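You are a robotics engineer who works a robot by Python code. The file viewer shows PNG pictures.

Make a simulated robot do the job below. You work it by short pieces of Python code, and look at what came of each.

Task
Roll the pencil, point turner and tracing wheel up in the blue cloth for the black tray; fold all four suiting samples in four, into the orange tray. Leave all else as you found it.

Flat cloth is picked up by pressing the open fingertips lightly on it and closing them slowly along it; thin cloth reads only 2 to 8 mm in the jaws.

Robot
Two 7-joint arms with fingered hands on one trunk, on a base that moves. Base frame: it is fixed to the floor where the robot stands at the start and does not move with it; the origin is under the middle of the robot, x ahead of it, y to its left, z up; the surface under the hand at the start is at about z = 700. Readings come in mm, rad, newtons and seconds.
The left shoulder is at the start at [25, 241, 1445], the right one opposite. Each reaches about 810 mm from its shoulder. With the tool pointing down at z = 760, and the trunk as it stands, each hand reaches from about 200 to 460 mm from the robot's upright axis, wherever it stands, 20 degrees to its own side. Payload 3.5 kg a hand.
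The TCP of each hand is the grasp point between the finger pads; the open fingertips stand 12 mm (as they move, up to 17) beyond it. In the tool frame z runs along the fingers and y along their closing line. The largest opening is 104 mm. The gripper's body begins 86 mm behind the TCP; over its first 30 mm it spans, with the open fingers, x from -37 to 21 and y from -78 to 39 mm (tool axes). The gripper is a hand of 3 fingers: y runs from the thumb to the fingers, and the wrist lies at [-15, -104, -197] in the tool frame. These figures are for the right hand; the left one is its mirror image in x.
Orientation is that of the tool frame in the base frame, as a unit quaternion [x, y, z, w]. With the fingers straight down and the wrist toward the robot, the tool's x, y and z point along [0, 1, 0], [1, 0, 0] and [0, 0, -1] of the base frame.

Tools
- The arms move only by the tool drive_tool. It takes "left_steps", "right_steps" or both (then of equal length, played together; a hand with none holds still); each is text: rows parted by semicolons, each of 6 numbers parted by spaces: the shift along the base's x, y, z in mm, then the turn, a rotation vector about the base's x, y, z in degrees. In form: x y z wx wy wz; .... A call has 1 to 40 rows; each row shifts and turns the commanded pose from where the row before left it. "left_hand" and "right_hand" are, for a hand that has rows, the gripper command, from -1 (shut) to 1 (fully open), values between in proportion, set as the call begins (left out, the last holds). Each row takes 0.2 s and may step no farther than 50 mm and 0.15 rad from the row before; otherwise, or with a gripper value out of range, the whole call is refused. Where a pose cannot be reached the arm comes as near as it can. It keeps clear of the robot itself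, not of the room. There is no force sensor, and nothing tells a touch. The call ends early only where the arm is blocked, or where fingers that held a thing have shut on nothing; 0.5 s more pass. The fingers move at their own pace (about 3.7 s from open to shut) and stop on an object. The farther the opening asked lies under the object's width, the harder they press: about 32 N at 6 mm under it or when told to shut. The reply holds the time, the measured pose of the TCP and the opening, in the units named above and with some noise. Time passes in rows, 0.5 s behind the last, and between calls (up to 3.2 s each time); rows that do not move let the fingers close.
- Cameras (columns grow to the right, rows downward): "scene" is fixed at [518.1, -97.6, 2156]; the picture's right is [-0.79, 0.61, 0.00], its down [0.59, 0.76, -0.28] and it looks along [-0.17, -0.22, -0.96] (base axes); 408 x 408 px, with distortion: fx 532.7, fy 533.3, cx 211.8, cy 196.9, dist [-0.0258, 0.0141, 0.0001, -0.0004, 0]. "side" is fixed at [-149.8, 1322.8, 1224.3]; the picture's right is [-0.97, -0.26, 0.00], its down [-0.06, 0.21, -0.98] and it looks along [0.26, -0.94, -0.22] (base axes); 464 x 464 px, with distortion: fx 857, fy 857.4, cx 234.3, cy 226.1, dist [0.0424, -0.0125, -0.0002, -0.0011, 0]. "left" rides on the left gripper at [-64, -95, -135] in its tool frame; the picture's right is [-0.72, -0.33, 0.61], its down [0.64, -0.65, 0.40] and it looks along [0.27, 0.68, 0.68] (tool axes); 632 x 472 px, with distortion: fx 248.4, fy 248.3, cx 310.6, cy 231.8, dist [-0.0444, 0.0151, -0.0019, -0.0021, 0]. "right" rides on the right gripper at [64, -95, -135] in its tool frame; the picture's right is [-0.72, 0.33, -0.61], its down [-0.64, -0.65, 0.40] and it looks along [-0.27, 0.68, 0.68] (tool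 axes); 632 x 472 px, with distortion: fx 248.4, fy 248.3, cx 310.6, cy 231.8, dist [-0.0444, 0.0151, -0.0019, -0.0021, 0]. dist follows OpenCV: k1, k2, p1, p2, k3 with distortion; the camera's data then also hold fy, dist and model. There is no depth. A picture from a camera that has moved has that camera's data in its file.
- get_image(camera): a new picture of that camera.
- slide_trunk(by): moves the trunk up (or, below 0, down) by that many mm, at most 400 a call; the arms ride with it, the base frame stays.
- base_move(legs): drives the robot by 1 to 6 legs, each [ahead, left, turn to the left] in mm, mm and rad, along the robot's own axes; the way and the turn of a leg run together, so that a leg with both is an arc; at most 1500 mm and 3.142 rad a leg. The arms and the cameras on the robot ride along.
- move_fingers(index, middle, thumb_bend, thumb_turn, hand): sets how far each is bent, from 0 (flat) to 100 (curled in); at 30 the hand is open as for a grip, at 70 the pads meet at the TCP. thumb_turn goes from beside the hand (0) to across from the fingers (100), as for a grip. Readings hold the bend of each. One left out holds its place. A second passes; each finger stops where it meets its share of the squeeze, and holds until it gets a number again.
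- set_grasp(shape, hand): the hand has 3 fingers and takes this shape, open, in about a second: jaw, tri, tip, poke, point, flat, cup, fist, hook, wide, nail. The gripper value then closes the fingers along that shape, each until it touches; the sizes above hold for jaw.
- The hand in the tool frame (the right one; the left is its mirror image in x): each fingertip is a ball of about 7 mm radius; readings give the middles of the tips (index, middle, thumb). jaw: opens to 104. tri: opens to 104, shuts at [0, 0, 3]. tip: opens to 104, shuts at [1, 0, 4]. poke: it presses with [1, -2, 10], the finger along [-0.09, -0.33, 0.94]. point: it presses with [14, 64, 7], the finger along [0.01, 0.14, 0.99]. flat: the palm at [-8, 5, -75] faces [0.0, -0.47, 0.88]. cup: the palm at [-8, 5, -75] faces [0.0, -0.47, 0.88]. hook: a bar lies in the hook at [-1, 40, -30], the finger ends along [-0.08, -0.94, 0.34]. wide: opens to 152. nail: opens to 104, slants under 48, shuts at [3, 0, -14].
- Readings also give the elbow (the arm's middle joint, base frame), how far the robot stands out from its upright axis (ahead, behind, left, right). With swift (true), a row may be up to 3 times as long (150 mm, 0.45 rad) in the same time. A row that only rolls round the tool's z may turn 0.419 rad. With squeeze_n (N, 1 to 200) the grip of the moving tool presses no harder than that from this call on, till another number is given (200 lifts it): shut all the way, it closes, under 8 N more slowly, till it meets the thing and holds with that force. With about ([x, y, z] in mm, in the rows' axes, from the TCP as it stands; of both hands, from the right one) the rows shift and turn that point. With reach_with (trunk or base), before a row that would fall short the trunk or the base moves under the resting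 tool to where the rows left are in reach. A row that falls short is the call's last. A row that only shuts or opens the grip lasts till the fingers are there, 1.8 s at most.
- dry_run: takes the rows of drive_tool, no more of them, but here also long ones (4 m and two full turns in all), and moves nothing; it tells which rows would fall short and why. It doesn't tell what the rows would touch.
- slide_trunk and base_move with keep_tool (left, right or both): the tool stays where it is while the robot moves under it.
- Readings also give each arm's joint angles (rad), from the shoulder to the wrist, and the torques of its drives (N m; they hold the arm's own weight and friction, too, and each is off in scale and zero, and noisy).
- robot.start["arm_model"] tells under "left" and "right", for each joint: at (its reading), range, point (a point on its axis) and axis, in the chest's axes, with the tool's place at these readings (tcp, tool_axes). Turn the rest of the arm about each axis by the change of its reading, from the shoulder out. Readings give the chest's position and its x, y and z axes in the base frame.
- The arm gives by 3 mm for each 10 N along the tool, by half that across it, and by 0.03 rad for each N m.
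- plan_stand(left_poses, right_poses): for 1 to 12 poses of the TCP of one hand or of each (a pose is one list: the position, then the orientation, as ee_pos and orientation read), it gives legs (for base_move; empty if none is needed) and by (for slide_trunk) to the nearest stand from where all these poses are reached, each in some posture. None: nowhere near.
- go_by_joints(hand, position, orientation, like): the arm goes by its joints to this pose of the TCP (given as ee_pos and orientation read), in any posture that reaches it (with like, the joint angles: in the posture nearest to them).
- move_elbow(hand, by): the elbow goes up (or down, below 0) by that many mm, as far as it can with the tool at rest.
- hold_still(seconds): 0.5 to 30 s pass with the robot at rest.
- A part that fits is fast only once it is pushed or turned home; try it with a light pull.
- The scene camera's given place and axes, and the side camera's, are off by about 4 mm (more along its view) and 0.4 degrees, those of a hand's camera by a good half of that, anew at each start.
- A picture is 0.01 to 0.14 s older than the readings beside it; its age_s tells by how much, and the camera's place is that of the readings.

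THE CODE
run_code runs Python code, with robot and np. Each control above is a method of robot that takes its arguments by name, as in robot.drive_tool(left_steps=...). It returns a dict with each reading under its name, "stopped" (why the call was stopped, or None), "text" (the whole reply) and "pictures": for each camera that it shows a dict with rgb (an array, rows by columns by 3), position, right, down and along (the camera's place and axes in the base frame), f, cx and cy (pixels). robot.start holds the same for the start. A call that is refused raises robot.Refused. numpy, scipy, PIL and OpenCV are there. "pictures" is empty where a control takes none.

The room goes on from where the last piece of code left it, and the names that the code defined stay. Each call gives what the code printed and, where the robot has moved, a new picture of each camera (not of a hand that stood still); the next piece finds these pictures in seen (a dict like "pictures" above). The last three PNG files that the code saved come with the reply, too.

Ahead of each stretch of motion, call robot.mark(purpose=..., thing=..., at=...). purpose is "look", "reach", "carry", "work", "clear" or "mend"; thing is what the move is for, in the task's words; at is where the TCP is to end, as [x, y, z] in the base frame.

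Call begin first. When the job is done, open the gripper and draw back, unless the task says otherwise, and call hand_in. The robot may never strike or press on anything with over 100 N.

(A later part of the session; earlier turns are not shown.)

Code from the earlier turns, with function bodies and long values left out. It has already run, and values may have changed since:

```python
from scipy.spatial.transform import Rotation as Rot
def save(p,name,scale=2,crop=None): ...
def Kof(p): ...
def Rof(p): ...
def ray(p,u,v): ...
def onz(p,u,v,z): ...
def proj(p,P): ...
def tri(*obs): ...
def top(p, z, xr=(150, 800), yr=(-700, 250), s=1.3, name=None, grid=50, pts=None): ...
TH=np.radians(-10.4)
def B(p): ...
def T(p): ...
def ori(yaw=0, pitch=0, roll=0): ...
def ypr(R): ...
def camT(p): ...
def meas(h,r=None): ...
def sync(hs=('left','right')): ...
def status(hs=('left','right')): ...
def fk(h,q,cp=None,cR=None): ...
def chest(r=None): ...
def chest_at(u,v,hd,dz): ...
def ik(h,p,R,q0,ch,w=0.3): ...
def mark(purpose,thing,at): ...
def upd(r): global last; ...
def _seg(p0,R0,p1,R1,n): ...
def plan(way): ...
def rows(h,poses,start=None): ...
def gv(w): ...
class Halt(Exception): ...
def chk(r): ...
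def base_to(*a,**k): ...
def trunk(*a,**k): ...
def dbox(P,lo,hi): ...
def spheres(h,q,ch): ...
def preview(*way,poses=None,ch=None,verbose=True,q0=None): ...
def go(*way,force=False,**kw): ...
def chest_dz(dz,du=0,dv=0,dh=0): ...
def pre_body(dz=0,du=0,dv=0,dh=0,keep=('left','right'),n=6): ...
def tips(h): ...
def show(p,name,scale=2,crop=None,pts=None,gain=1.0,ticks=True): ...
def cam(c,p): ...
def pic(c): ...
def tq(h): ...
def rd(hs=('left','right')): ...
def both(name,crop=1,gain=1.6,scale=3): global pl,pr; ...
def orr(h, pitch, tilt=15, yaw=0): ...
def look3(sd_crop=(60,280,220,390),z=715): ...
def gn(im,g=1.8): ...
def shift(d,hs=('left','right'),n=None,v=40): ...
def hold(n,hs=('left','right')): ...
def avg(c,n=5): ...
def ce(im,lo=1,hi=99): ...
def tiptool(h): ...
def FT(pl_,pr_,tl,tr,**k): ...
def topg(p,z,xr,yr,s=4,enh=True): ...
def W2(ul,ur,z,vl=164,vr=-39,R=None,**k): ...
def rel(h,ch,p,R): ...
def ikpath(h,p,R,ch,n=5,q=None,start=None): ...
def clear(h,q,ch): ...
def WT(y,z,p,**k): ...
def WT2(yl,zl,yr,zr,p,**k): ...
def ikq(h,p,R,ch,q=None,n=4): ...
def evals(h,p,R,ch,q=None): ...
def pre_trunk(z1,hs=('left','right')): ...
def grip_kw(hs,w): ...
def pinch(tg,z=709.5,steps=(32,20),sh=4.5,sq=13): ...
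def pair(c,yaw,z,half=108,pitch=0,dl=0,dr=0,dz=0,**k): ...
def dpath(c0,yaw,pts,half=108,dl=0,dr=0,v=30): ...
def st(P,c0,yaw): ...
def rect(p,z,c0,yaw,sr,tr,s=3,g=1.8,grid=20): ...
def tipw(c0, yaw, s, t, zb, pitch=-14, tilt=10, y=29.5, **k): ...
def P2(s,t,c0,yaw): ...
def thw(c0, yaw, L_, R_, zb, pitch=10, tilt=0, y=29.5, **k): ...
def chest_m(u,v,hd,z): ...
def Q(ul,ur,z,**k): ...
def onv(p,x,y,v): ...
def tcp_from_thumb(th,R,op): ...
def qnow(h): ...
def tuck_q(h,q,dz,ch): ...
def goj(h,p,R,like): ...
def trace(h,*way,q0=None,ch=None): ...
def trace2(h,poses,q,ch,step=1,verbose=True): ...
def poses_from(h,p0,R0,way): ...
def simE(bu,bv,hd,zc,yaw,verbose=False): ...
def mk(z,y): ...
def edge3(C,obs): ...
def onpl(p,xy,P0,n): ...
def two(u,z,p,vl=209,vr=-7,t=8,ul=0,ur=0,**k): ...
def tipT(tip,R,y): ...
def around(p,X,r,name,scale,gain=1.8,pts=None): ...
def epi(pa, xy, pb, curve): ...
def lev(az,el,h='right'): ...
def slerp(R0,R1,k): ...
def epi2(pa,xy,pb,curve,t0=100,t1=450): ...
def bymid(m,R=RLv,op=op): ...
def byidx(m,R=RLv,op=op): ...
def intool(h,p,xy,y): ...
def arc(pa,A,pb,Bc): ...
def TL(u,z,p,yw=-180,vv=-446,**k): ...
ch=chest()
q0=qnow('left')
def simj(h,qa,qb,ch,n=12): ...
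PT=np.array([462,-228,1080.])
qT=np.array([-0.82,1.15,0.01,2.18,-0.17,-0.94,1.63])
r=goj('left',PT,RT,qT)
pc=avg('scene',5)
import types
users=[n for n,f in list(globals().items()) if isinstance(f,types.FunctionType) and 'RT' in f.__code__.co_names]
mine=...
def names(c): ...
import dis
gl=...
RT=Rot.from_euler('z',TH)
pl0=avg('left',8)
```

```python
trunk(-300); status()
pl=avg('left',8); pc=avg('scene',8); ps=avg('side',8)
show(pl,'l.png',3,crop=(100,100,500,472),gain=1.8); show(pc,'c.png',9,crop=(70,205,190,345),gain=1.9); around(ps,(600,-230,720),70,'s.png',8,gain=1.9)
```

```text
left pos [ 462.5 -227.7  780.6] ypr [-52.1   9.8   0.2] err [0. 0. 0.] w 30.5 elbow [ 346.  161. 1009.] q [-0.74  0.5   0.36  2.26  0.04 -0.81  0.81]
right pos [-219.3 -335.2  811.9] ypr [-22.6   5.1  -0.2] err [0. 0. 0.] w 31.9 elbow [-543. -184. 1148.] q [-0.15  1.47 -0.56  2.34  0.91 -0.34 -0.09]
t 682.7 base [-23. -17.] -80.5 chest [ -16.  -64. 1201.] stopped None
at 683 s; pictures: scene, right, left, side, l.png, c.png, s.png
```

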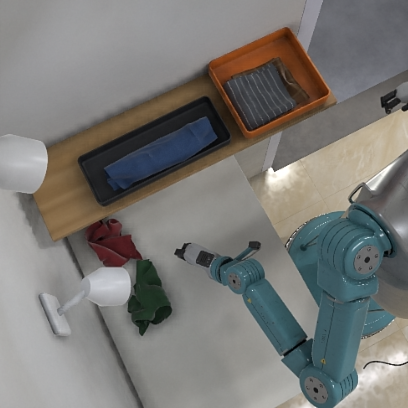

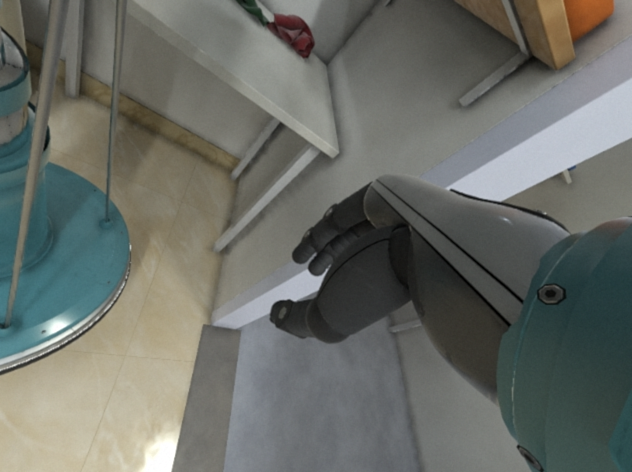

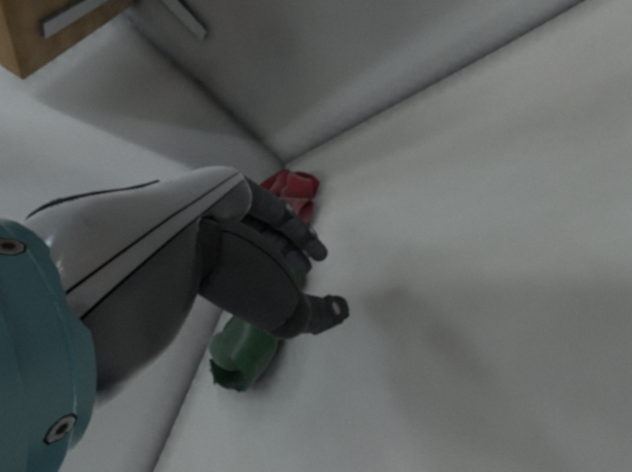

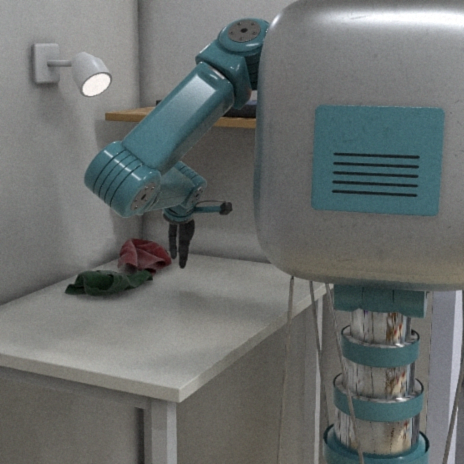

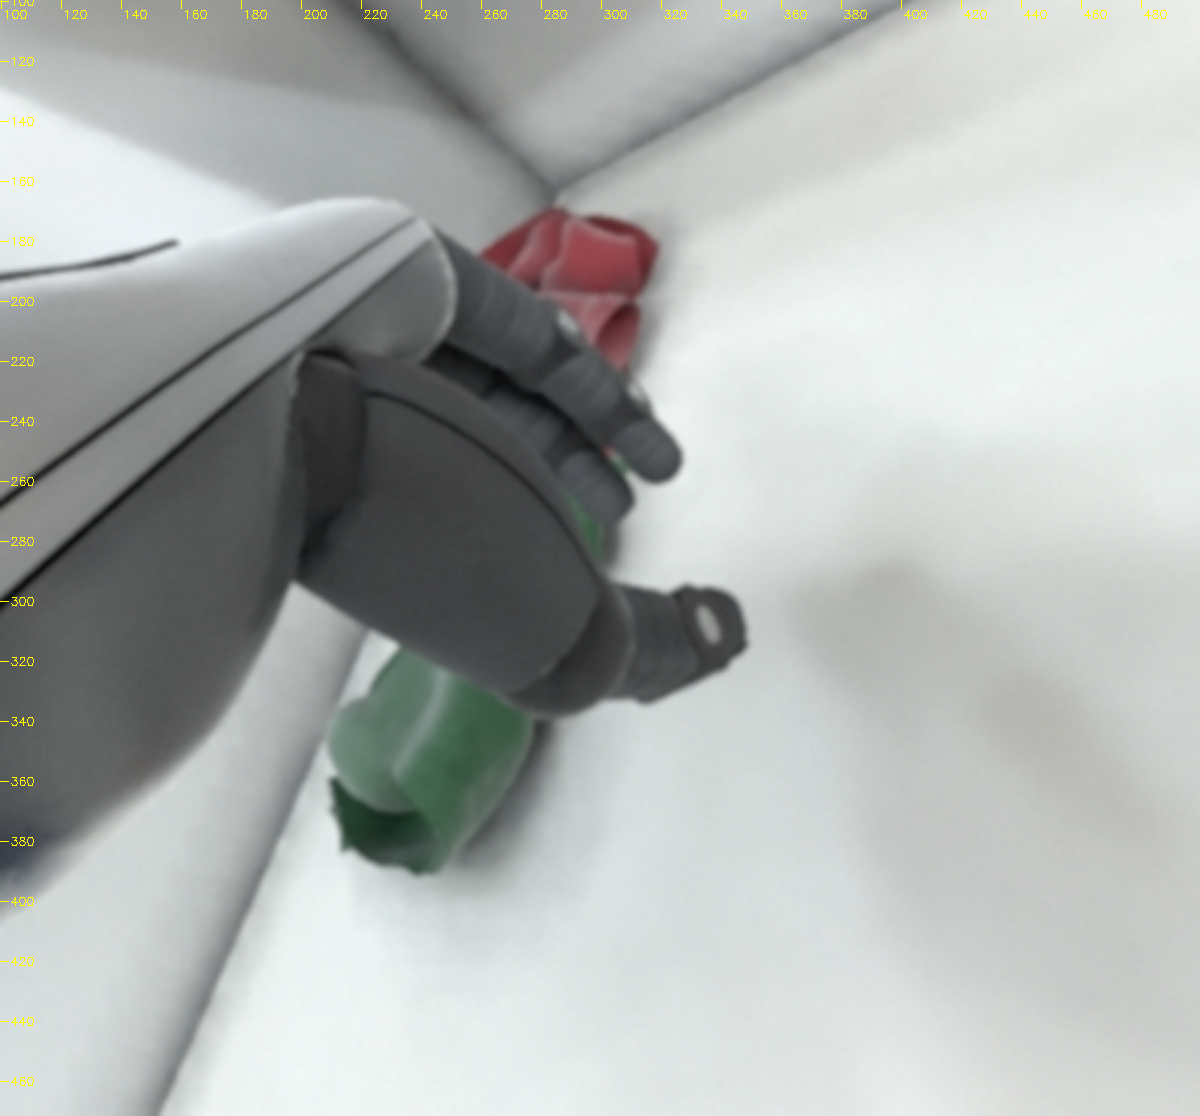

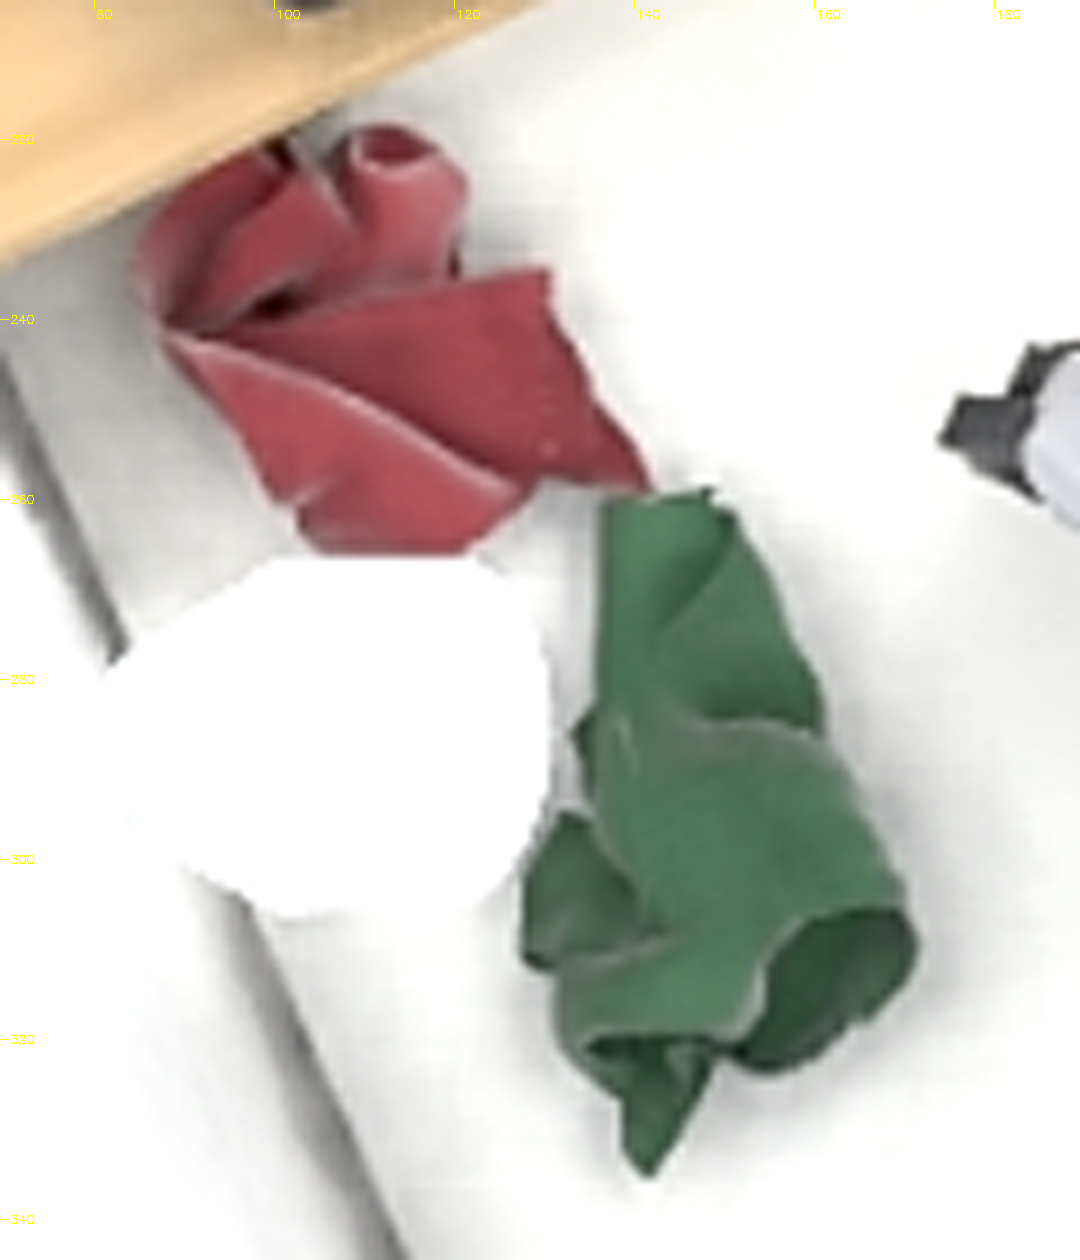

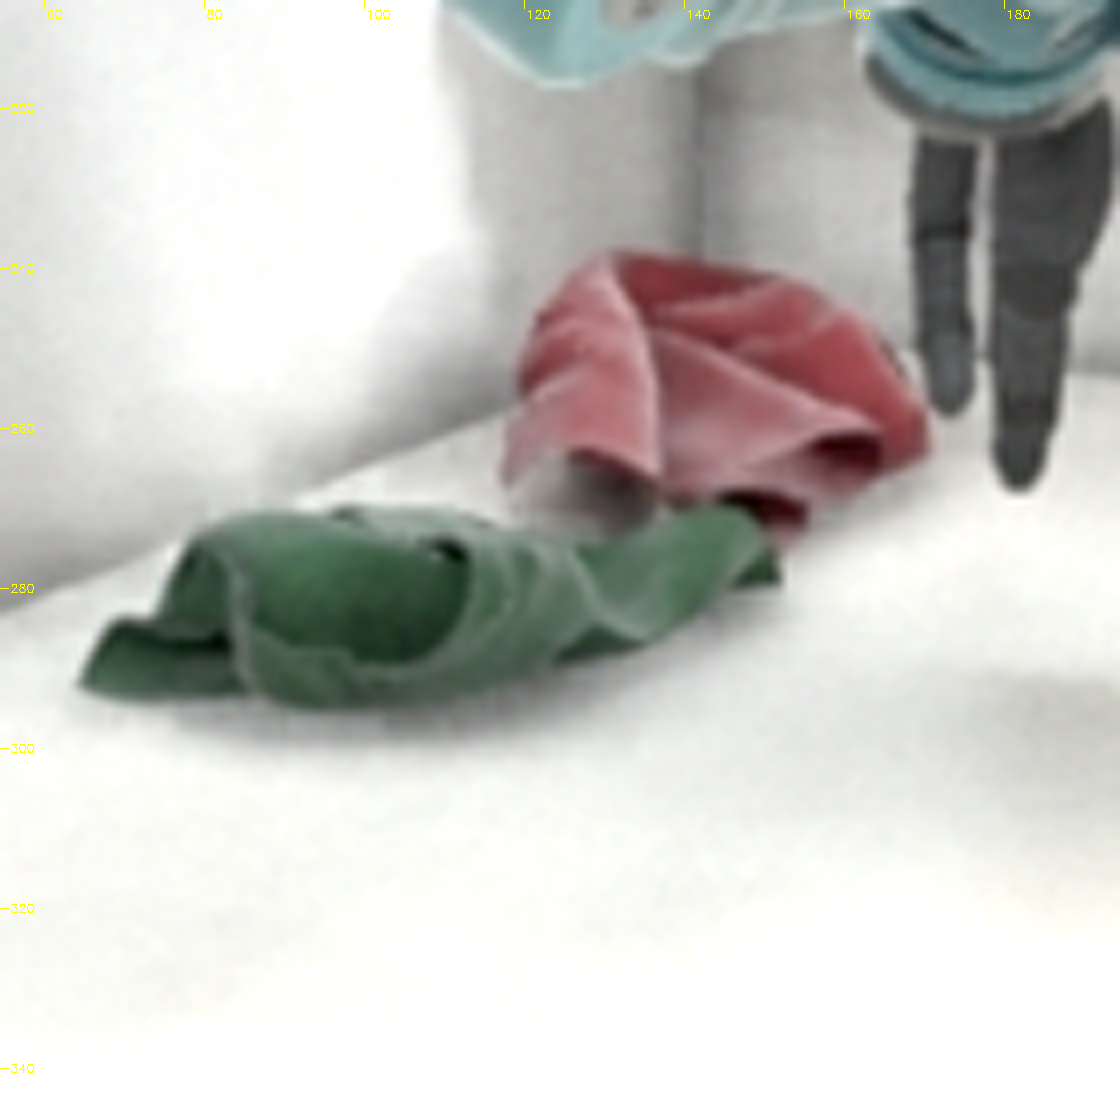

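```python
mark('reach','green suiting sample',(640,-135,715))
W=[dict(left=((560,-165,790),ori(-62,8))),dict(left=((640,-122,785),ori(-75,5)))]
preview(*W); go(*W,L=34); status(['left'])
pl=avg('left',8); pc=avg('scene',8); ps=avg('side',8)
show(pl,'l.png',5,crop=(290,190,510,420),gain=2.0); around(ps,(640,-150,720),45,'s.png',12,gain=2.0)
```

```text
left 6 rows; clearance (79, 'wall', 11, 5) ik err 0.0 end elbow [ 421.  157. 1084.] q [-0.93  0.78  0.82  1.52  1.84 -0.63 -0.94] ext 460
left pos [ 639.7 -122.3  784. ] ypr [-75.1   5.2  -0.2] err [-0.3 -0.3 -1. ] w 33.5 elbow [ 418.  156. 1077.] q [-0.9   0.76  0.82  1.51  1.81 -0.66 -0.95]
t 684.4 base [-23. -17.] -80.5 chest [ -16.  -64. 1201.] stopped None
at 684 s; pictures: scene, left, side, l.png, s.png
```

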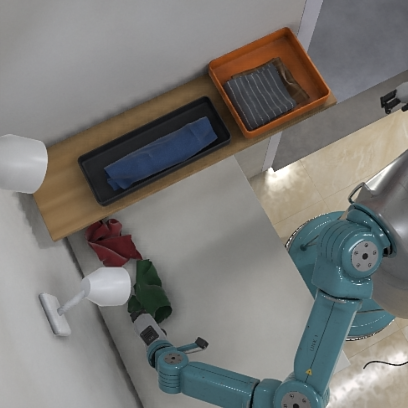

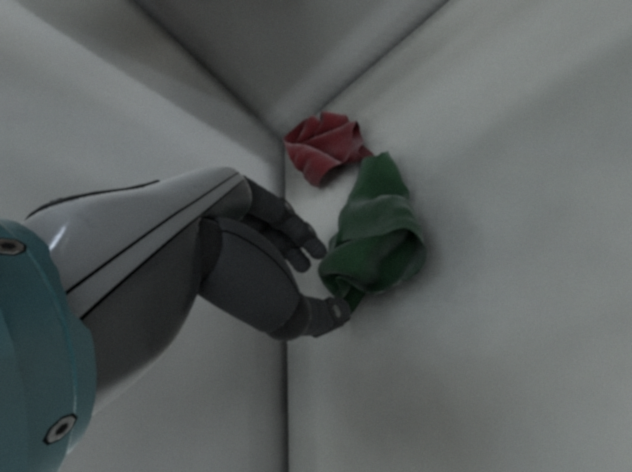

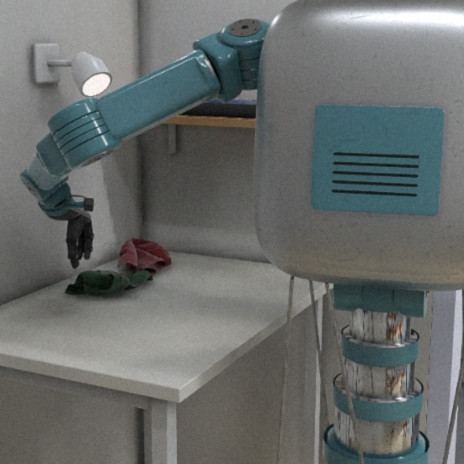

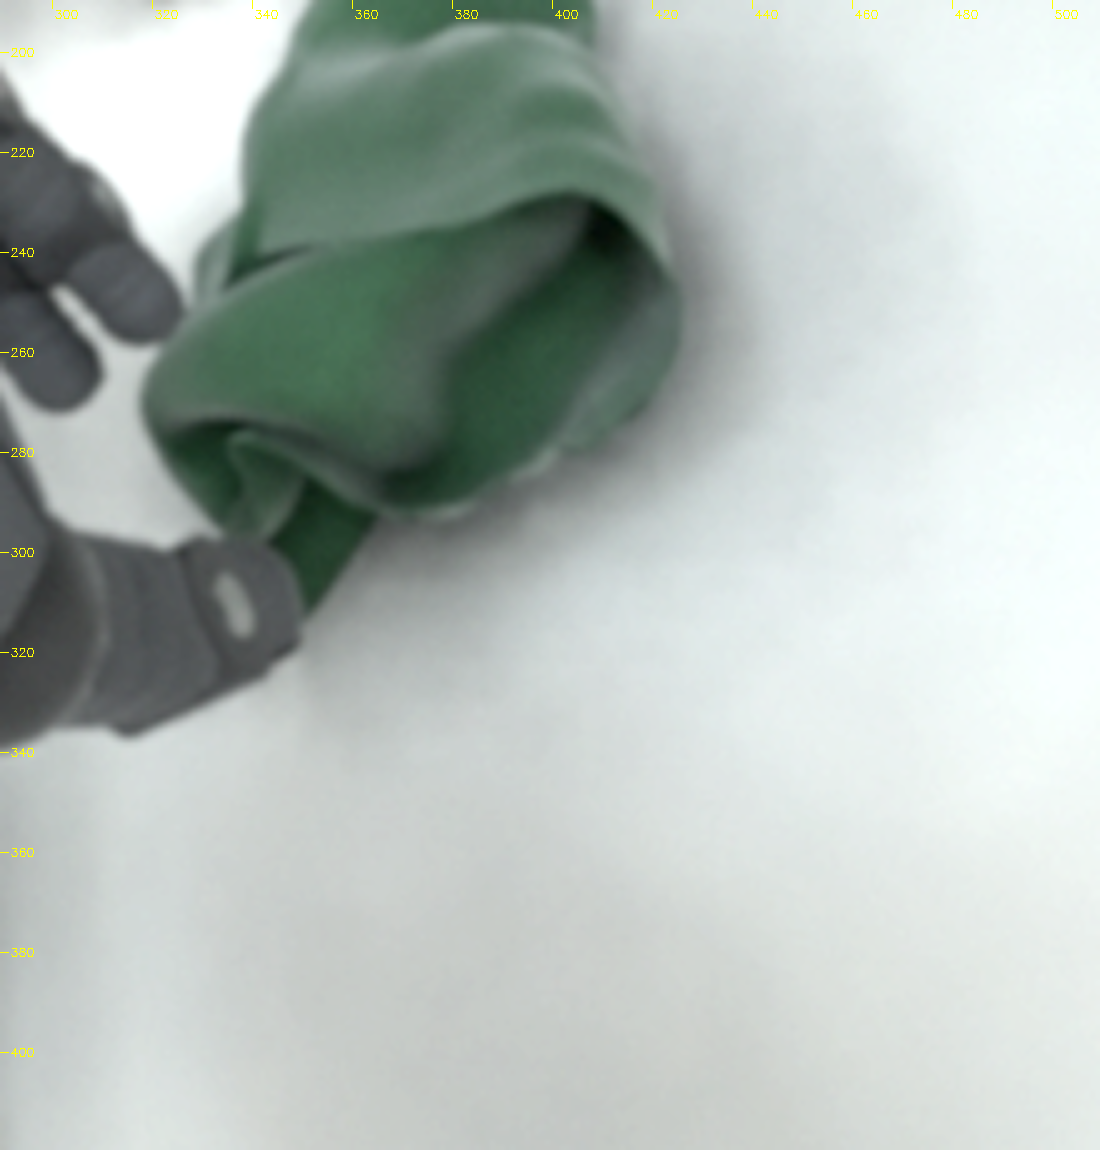

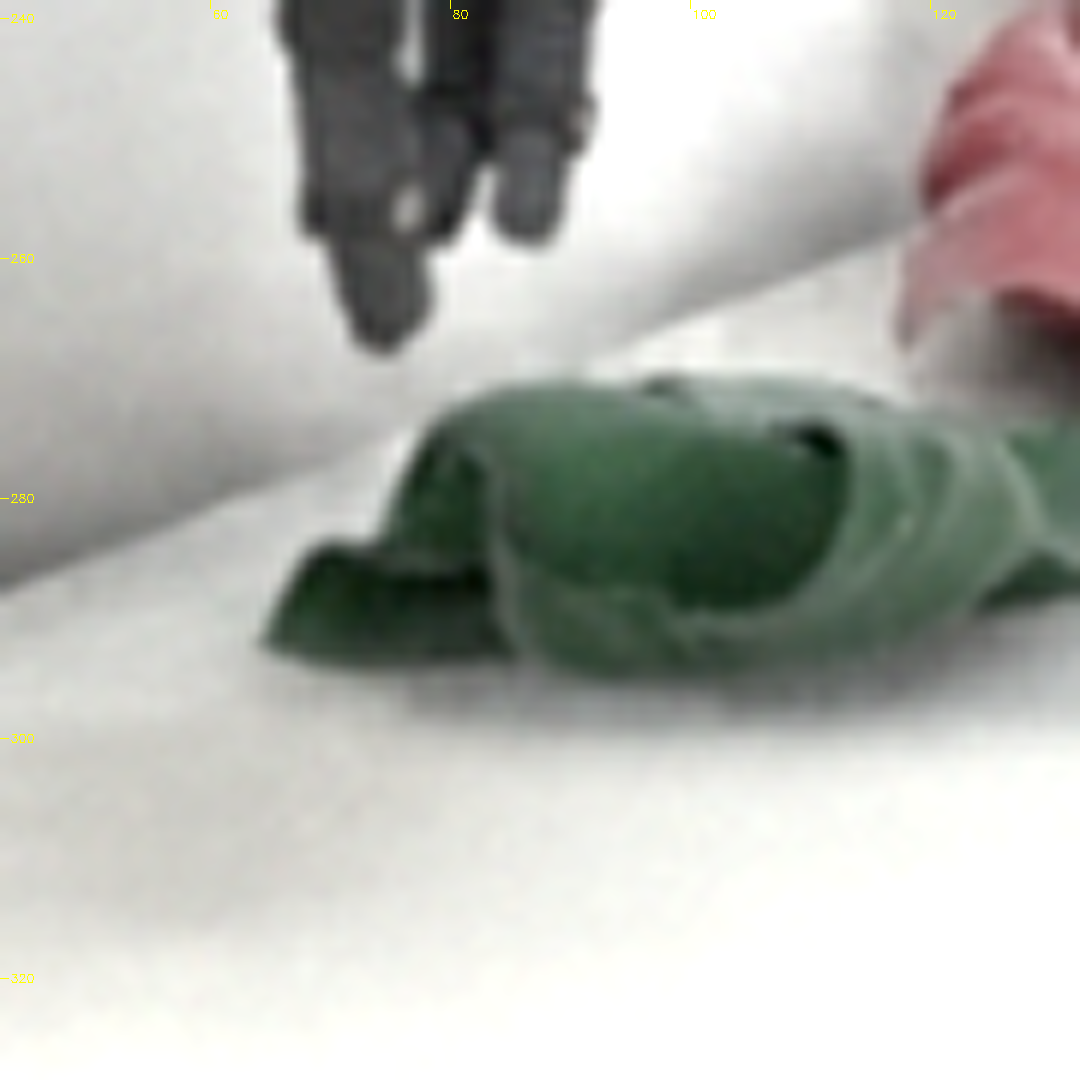

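```python
rim_s=[(83,277),(84,284),(87,287),(96,287.5),(99,289.5),(106,289),(111,285),(113,278),(112,274.5),(106,274),(98,271)]
for xy in [(352,280),(365,289),(374,293),(384,291),(393,285),(401,280),(410,277),(419,270),(425,258),(424,246),(415,233),(404,228),(385,232),(365,237)]:
    print(xy,*epi2(pl,xy,ps,rim_s,150,330))
pcg=avg('scene',3)
for xy in [(150,321),(156,324),(165,318),(171,310),(168,305),(160,306),(154,312),(151,320),(141,335)]: print(xy,onz(pc,*xy,715).round(),onz(pc,*xy,740).round())
```

```text
(352, 280) [ 647.1 -148.1  719.1] 0.0 [ 84.7 284.7]
(365, 289) [ 634.1 -132.1  723.8] 0.0 [ 85.2 285.2]
(374, 293) [ 626.7 -125.3  724.4] 0.0 [ 86.2 286.2]
(384, 291) [ 617.9 -123.9  723.9] 0.1 [ 89.3 287.1]
(393, 285) [ 609.2 -125.8  724.2] 0.0 [ 93.5 287.4]
(401, 280) [ 602.1 -128.   722.6] 0.1 [ 97.1 288.2]
(410, 277) [ 594.9 -128.3  720.9] 0.0 [100.1 289.4]
(419, 270) [ 578.1 -109.   764.5] 0.0 [100.9 272.1]
(425, 258) [ 572.9 -117.7  759.1] 0.0 [105.6 273.8]
(424, 246) [ 573.5 -139.9  735.9] 0.1 [111.8 282.1]
(415, 233) [ 573.3 -143.2  751.7] 0.6 [112.  274.5]
(404, 228) [ 579.7 -153.9  748.5] 1.0 [112.  274.5]
(385, 232) [ 595.6 -161.7  744.7] 0.0 [108.6 274.2]
(365, 237) [ 631.6 -204.1  697.3] 0.1 [106.4 288.7]
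(150, 321) [ 637. -145.  715.] [ 635. -143.  740.]
(156, 324) [ 626. -131.  715.] [ 625. -129.  740.]
(165, 318) [ 599. -134.  715.] [ 597. -132.  740.]
(171, 310) [ 575. -145.  715.] [ 574. -143.  740.]
(168, 305) [ 577. -161.  715.] [ 576. -158.  740.]
(160, 306) [ 597. -168.  715.] [ 595. -165.  740.]
(154, 312) [ 618. -161.  715.] [ 616. -159.  740.]
(151, 320) [ 634. -146.  715.] [ 632. -144.  740.]
(141, 335) [ 674. -124.  715.] [ 671. -122.  740.]
at 684 s; pictures: none, as the robot has not moved
```

```python
RG=ori(-102,5)
W=[dict(left=((612,-126,748),ori(-96,5)),v=16),dict(left=((606,-131,728),RG),v=10),dict(left=((606,-132,714.5),RG),v=7)]
preview(*W); go(*W,L=28); status(['left']); print(tips('left').round(1))
pl=avg('left',6); ps=avg('side',6)
show(pl,'l.png',5,crop=(240,180,460,380),gain=2.2); around(ps,(620,-140,725),45,'s.png',12,gain=2.0)
```

```text
left 8 rows; clearance (56, 'wall', 11, 5) ik err 0.0 end elbow [ 445.  105. 1053.] q [-0.66  0.89  0.49  1.16  2.15 -0.88 -1.66] ext 516
left pos [ 605.2 -132.8  714.3] ypr [-101.9    5.5    0. ] err [-0.8 -0.8 -0.2] w 29.4 elbow [ 425.  103. 1026.] q [-0.55  0.77  0.62  1.16  1.92 -1.01 -1.59]
t 686.4 base [-23. -17.] -80.5 chest [ -16.  -64. 1201.] stopped None
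[[ 594.5 -152.8  712.2]
 [ 611.5 -156.6  712. ]
 [ 610.3 -111.8  709.5]]
at 686 s; pictures: scene, left, side, l.png, s.png
```

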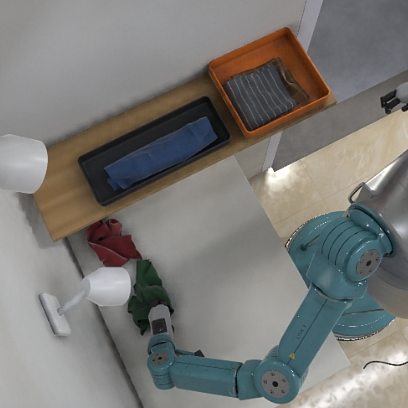

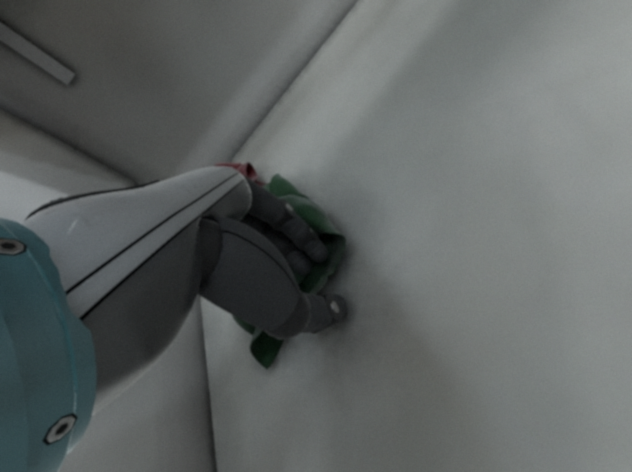

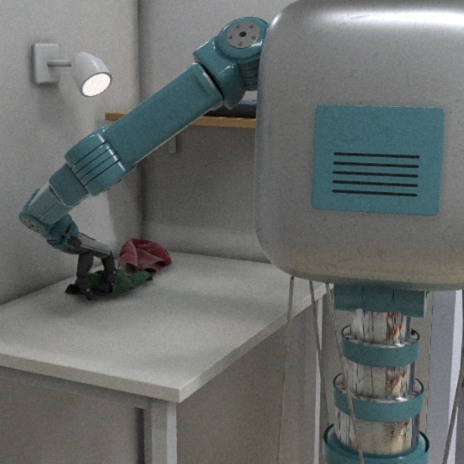

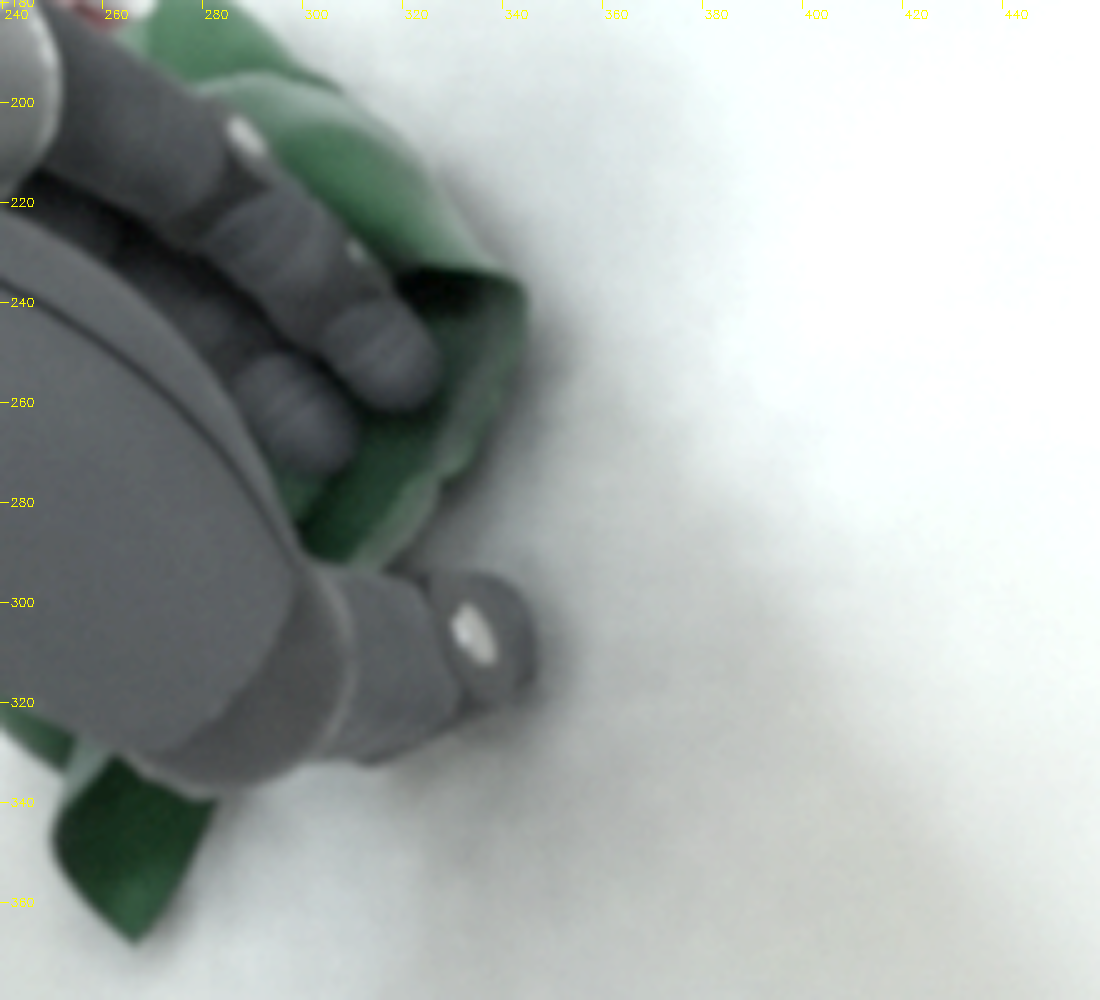

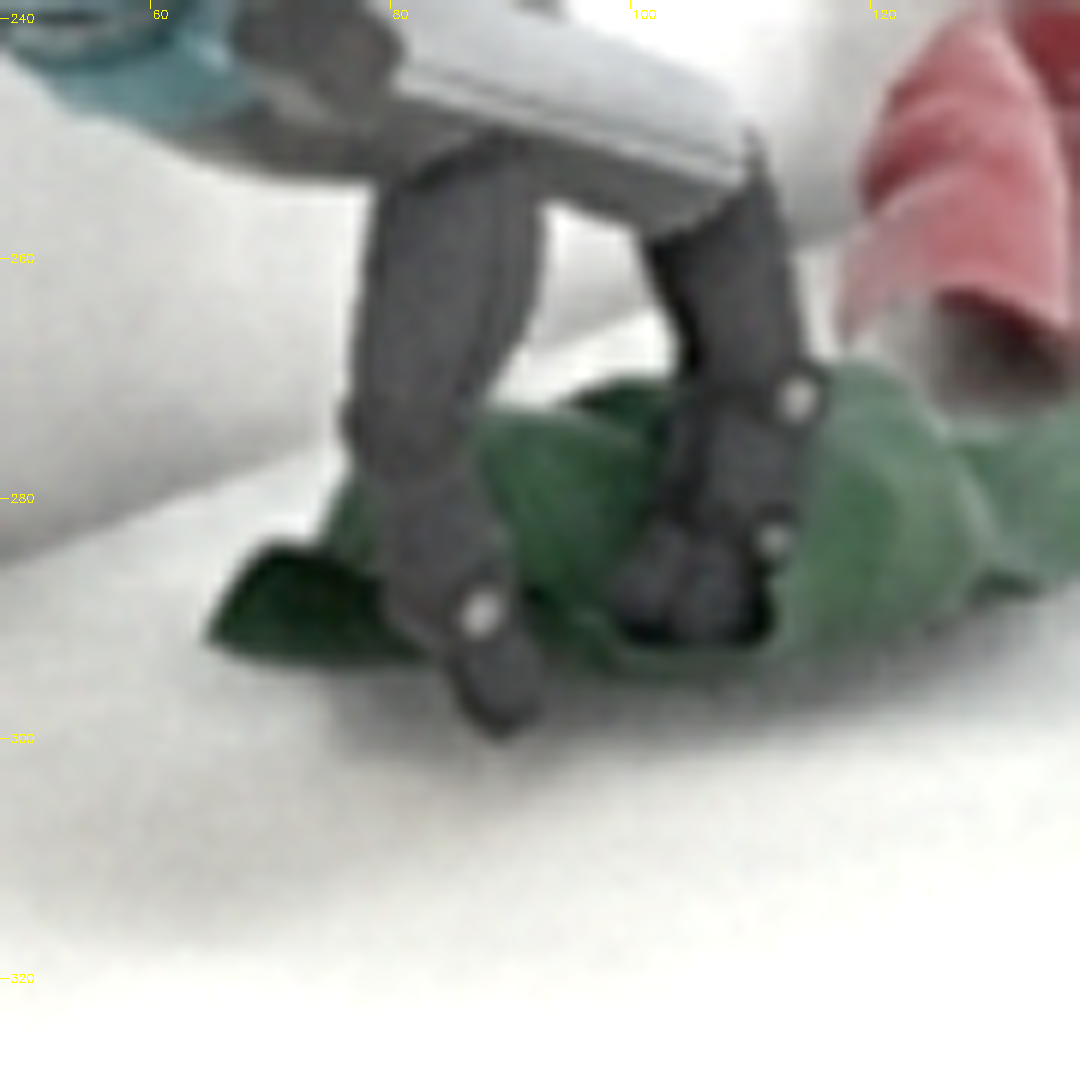

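```python
import inspect
status(['left','right'])
pl=avg('left',4); pc=avg('scene',4); ps=avg('side',4)
show(pl,'l.png',1.6); around(pc,(620,-250,705),200,'c.png',5)
```

```text
left pos [ 605.2 -132.8  714.3] ypr [-101.9    5.5    0. ] err [-0.8 -0.8 -0.2] w 29.4 elbow [ 425.  103. 1026.] q [-0.55  0.77  0.62  1.16  1.92 -1.01 -1.59]
right pos [-219.3 -335.   811.2] ypr [-22.6   5.1  -0.2] err [-0.   0.2 -0.7] w 31.9 elbow [-543. -184. 1147.] q [-0.15  1.47 -0.56  2.33  0.91 -0.34 -0.1 ]
t 686.4 base [-23. -17.] -80.5 chest [ -16.  -64. 1201.] stopped None
at 686 s; pictures: l.png, c.png
```

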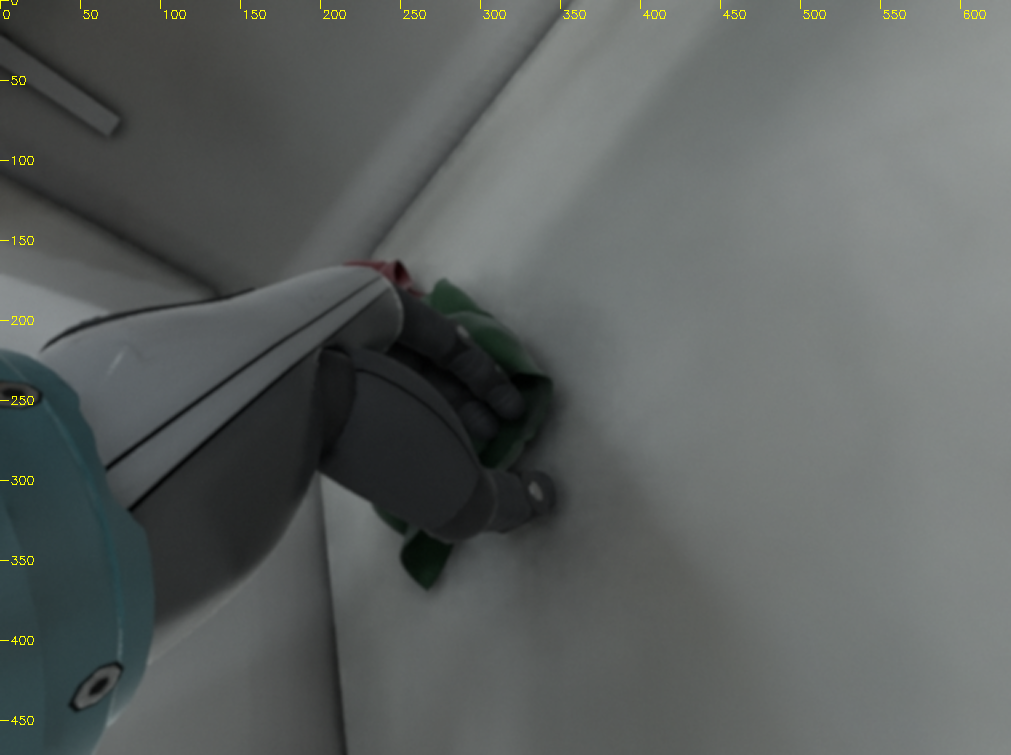

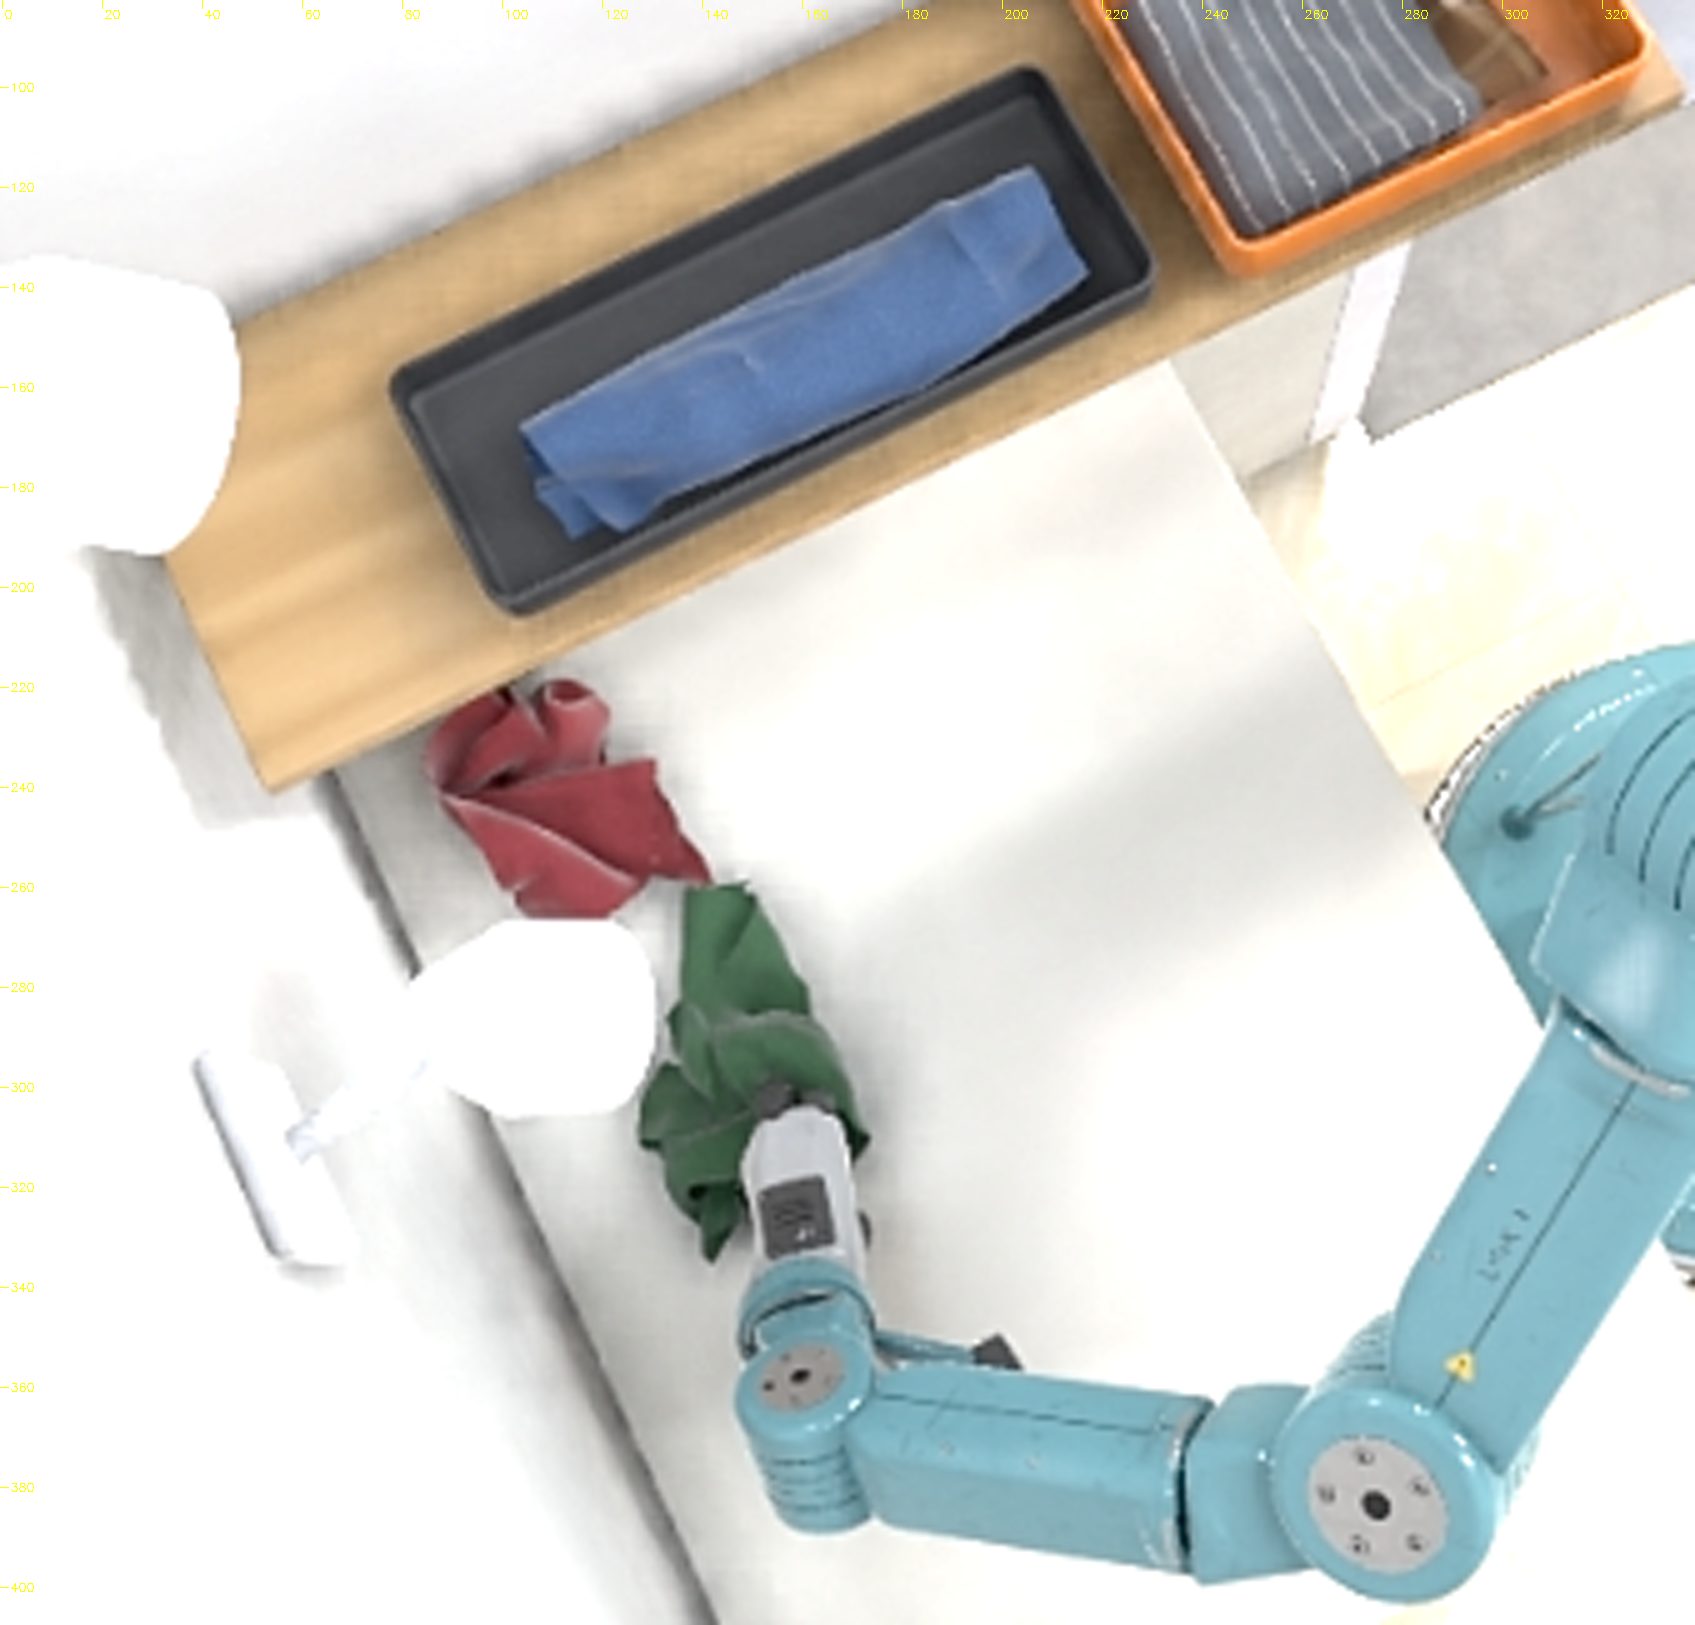

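```python
go(dict(left=((606,-135,713.5),RG),n=7),L=0,squeeze_n=13,force=True)
status(['left']); print(tips('left').round())
pl=avg('left',4); show(pl,'l.png',5,(230,170,400,380),gain=2)
```

```text
left pos [ 605.6 -134.8  713.4] ypr [-101.9    5.4    0. ] err [-0.4  0.2 -0.1] w 0.0 elbow [ 426.  102. 1025.] q [-0.55  0.78  0.61  1.16  1.91 -1.   -1.59]
t 689.9 base [-23. -17.] -80.5 chest [ -16.  -64. 1201.] stopped None
[[ 596. -134.  709.]
 [ 617. -138.  709.]
 [ 607. -130.  710.]]
at 690 s; pictures: scene, left, side, l.png
```

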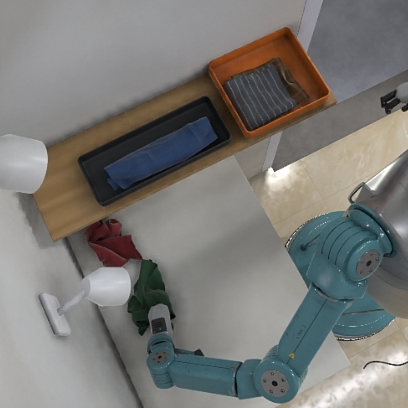

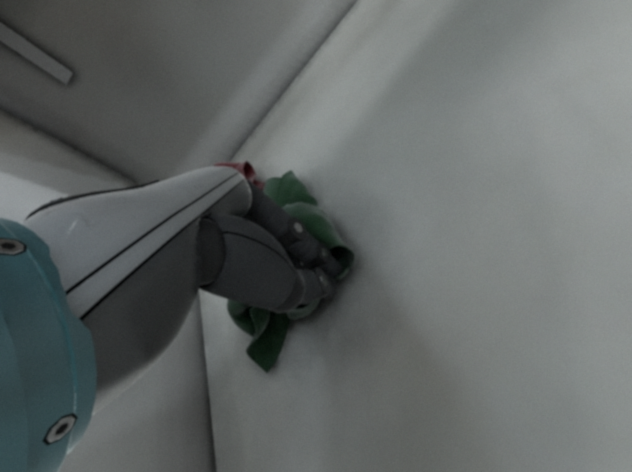

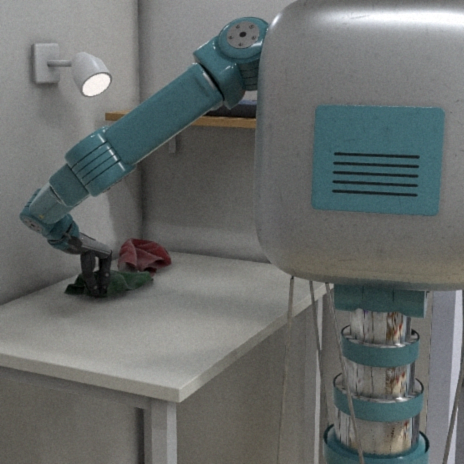

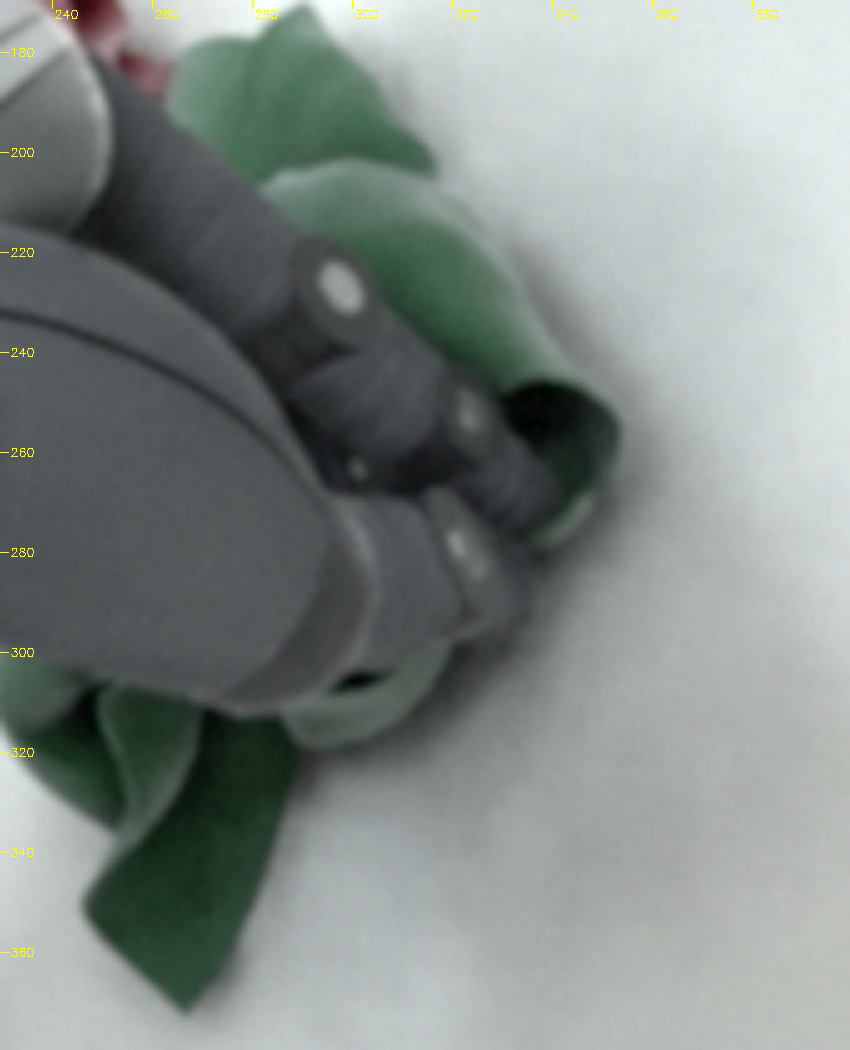

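```python
mark('carry','green suiting sample',(430,-260,1040))
go(dict(left=((600,-138,735),RG),n=3),dict(left=((575,-155,790),ori(-98,0)),n=4))
status(['left']); print(tips('left').round())
pl=avg('left',4); show(pl,'l.png',4,(200,150,440,400),gain=2)
ps=avg('side',3); around(ps,(590,-170,760),70,'s.png',6)
```

```text
left pos [ 574.4 -155.4  789.4] ypr [-98.1   0.5  -0.2] err [-0.6 -0.4 -0.6] w 0.0 elbow [ 433.  146. 1084.] q [-0.9   0.83  0.78  1.65  1.77 -0.84 -1.07]
t 691.8 base [-23. -17.] -80.5 chest [ -16.  -64. 1200.] stopped None
[[ 565. -155.  785.]
 [ 586. -157.  785.]
 [ 575. -150.  786.]]
at 692 s; pictures: scene, left, side, l.png, s.png
```

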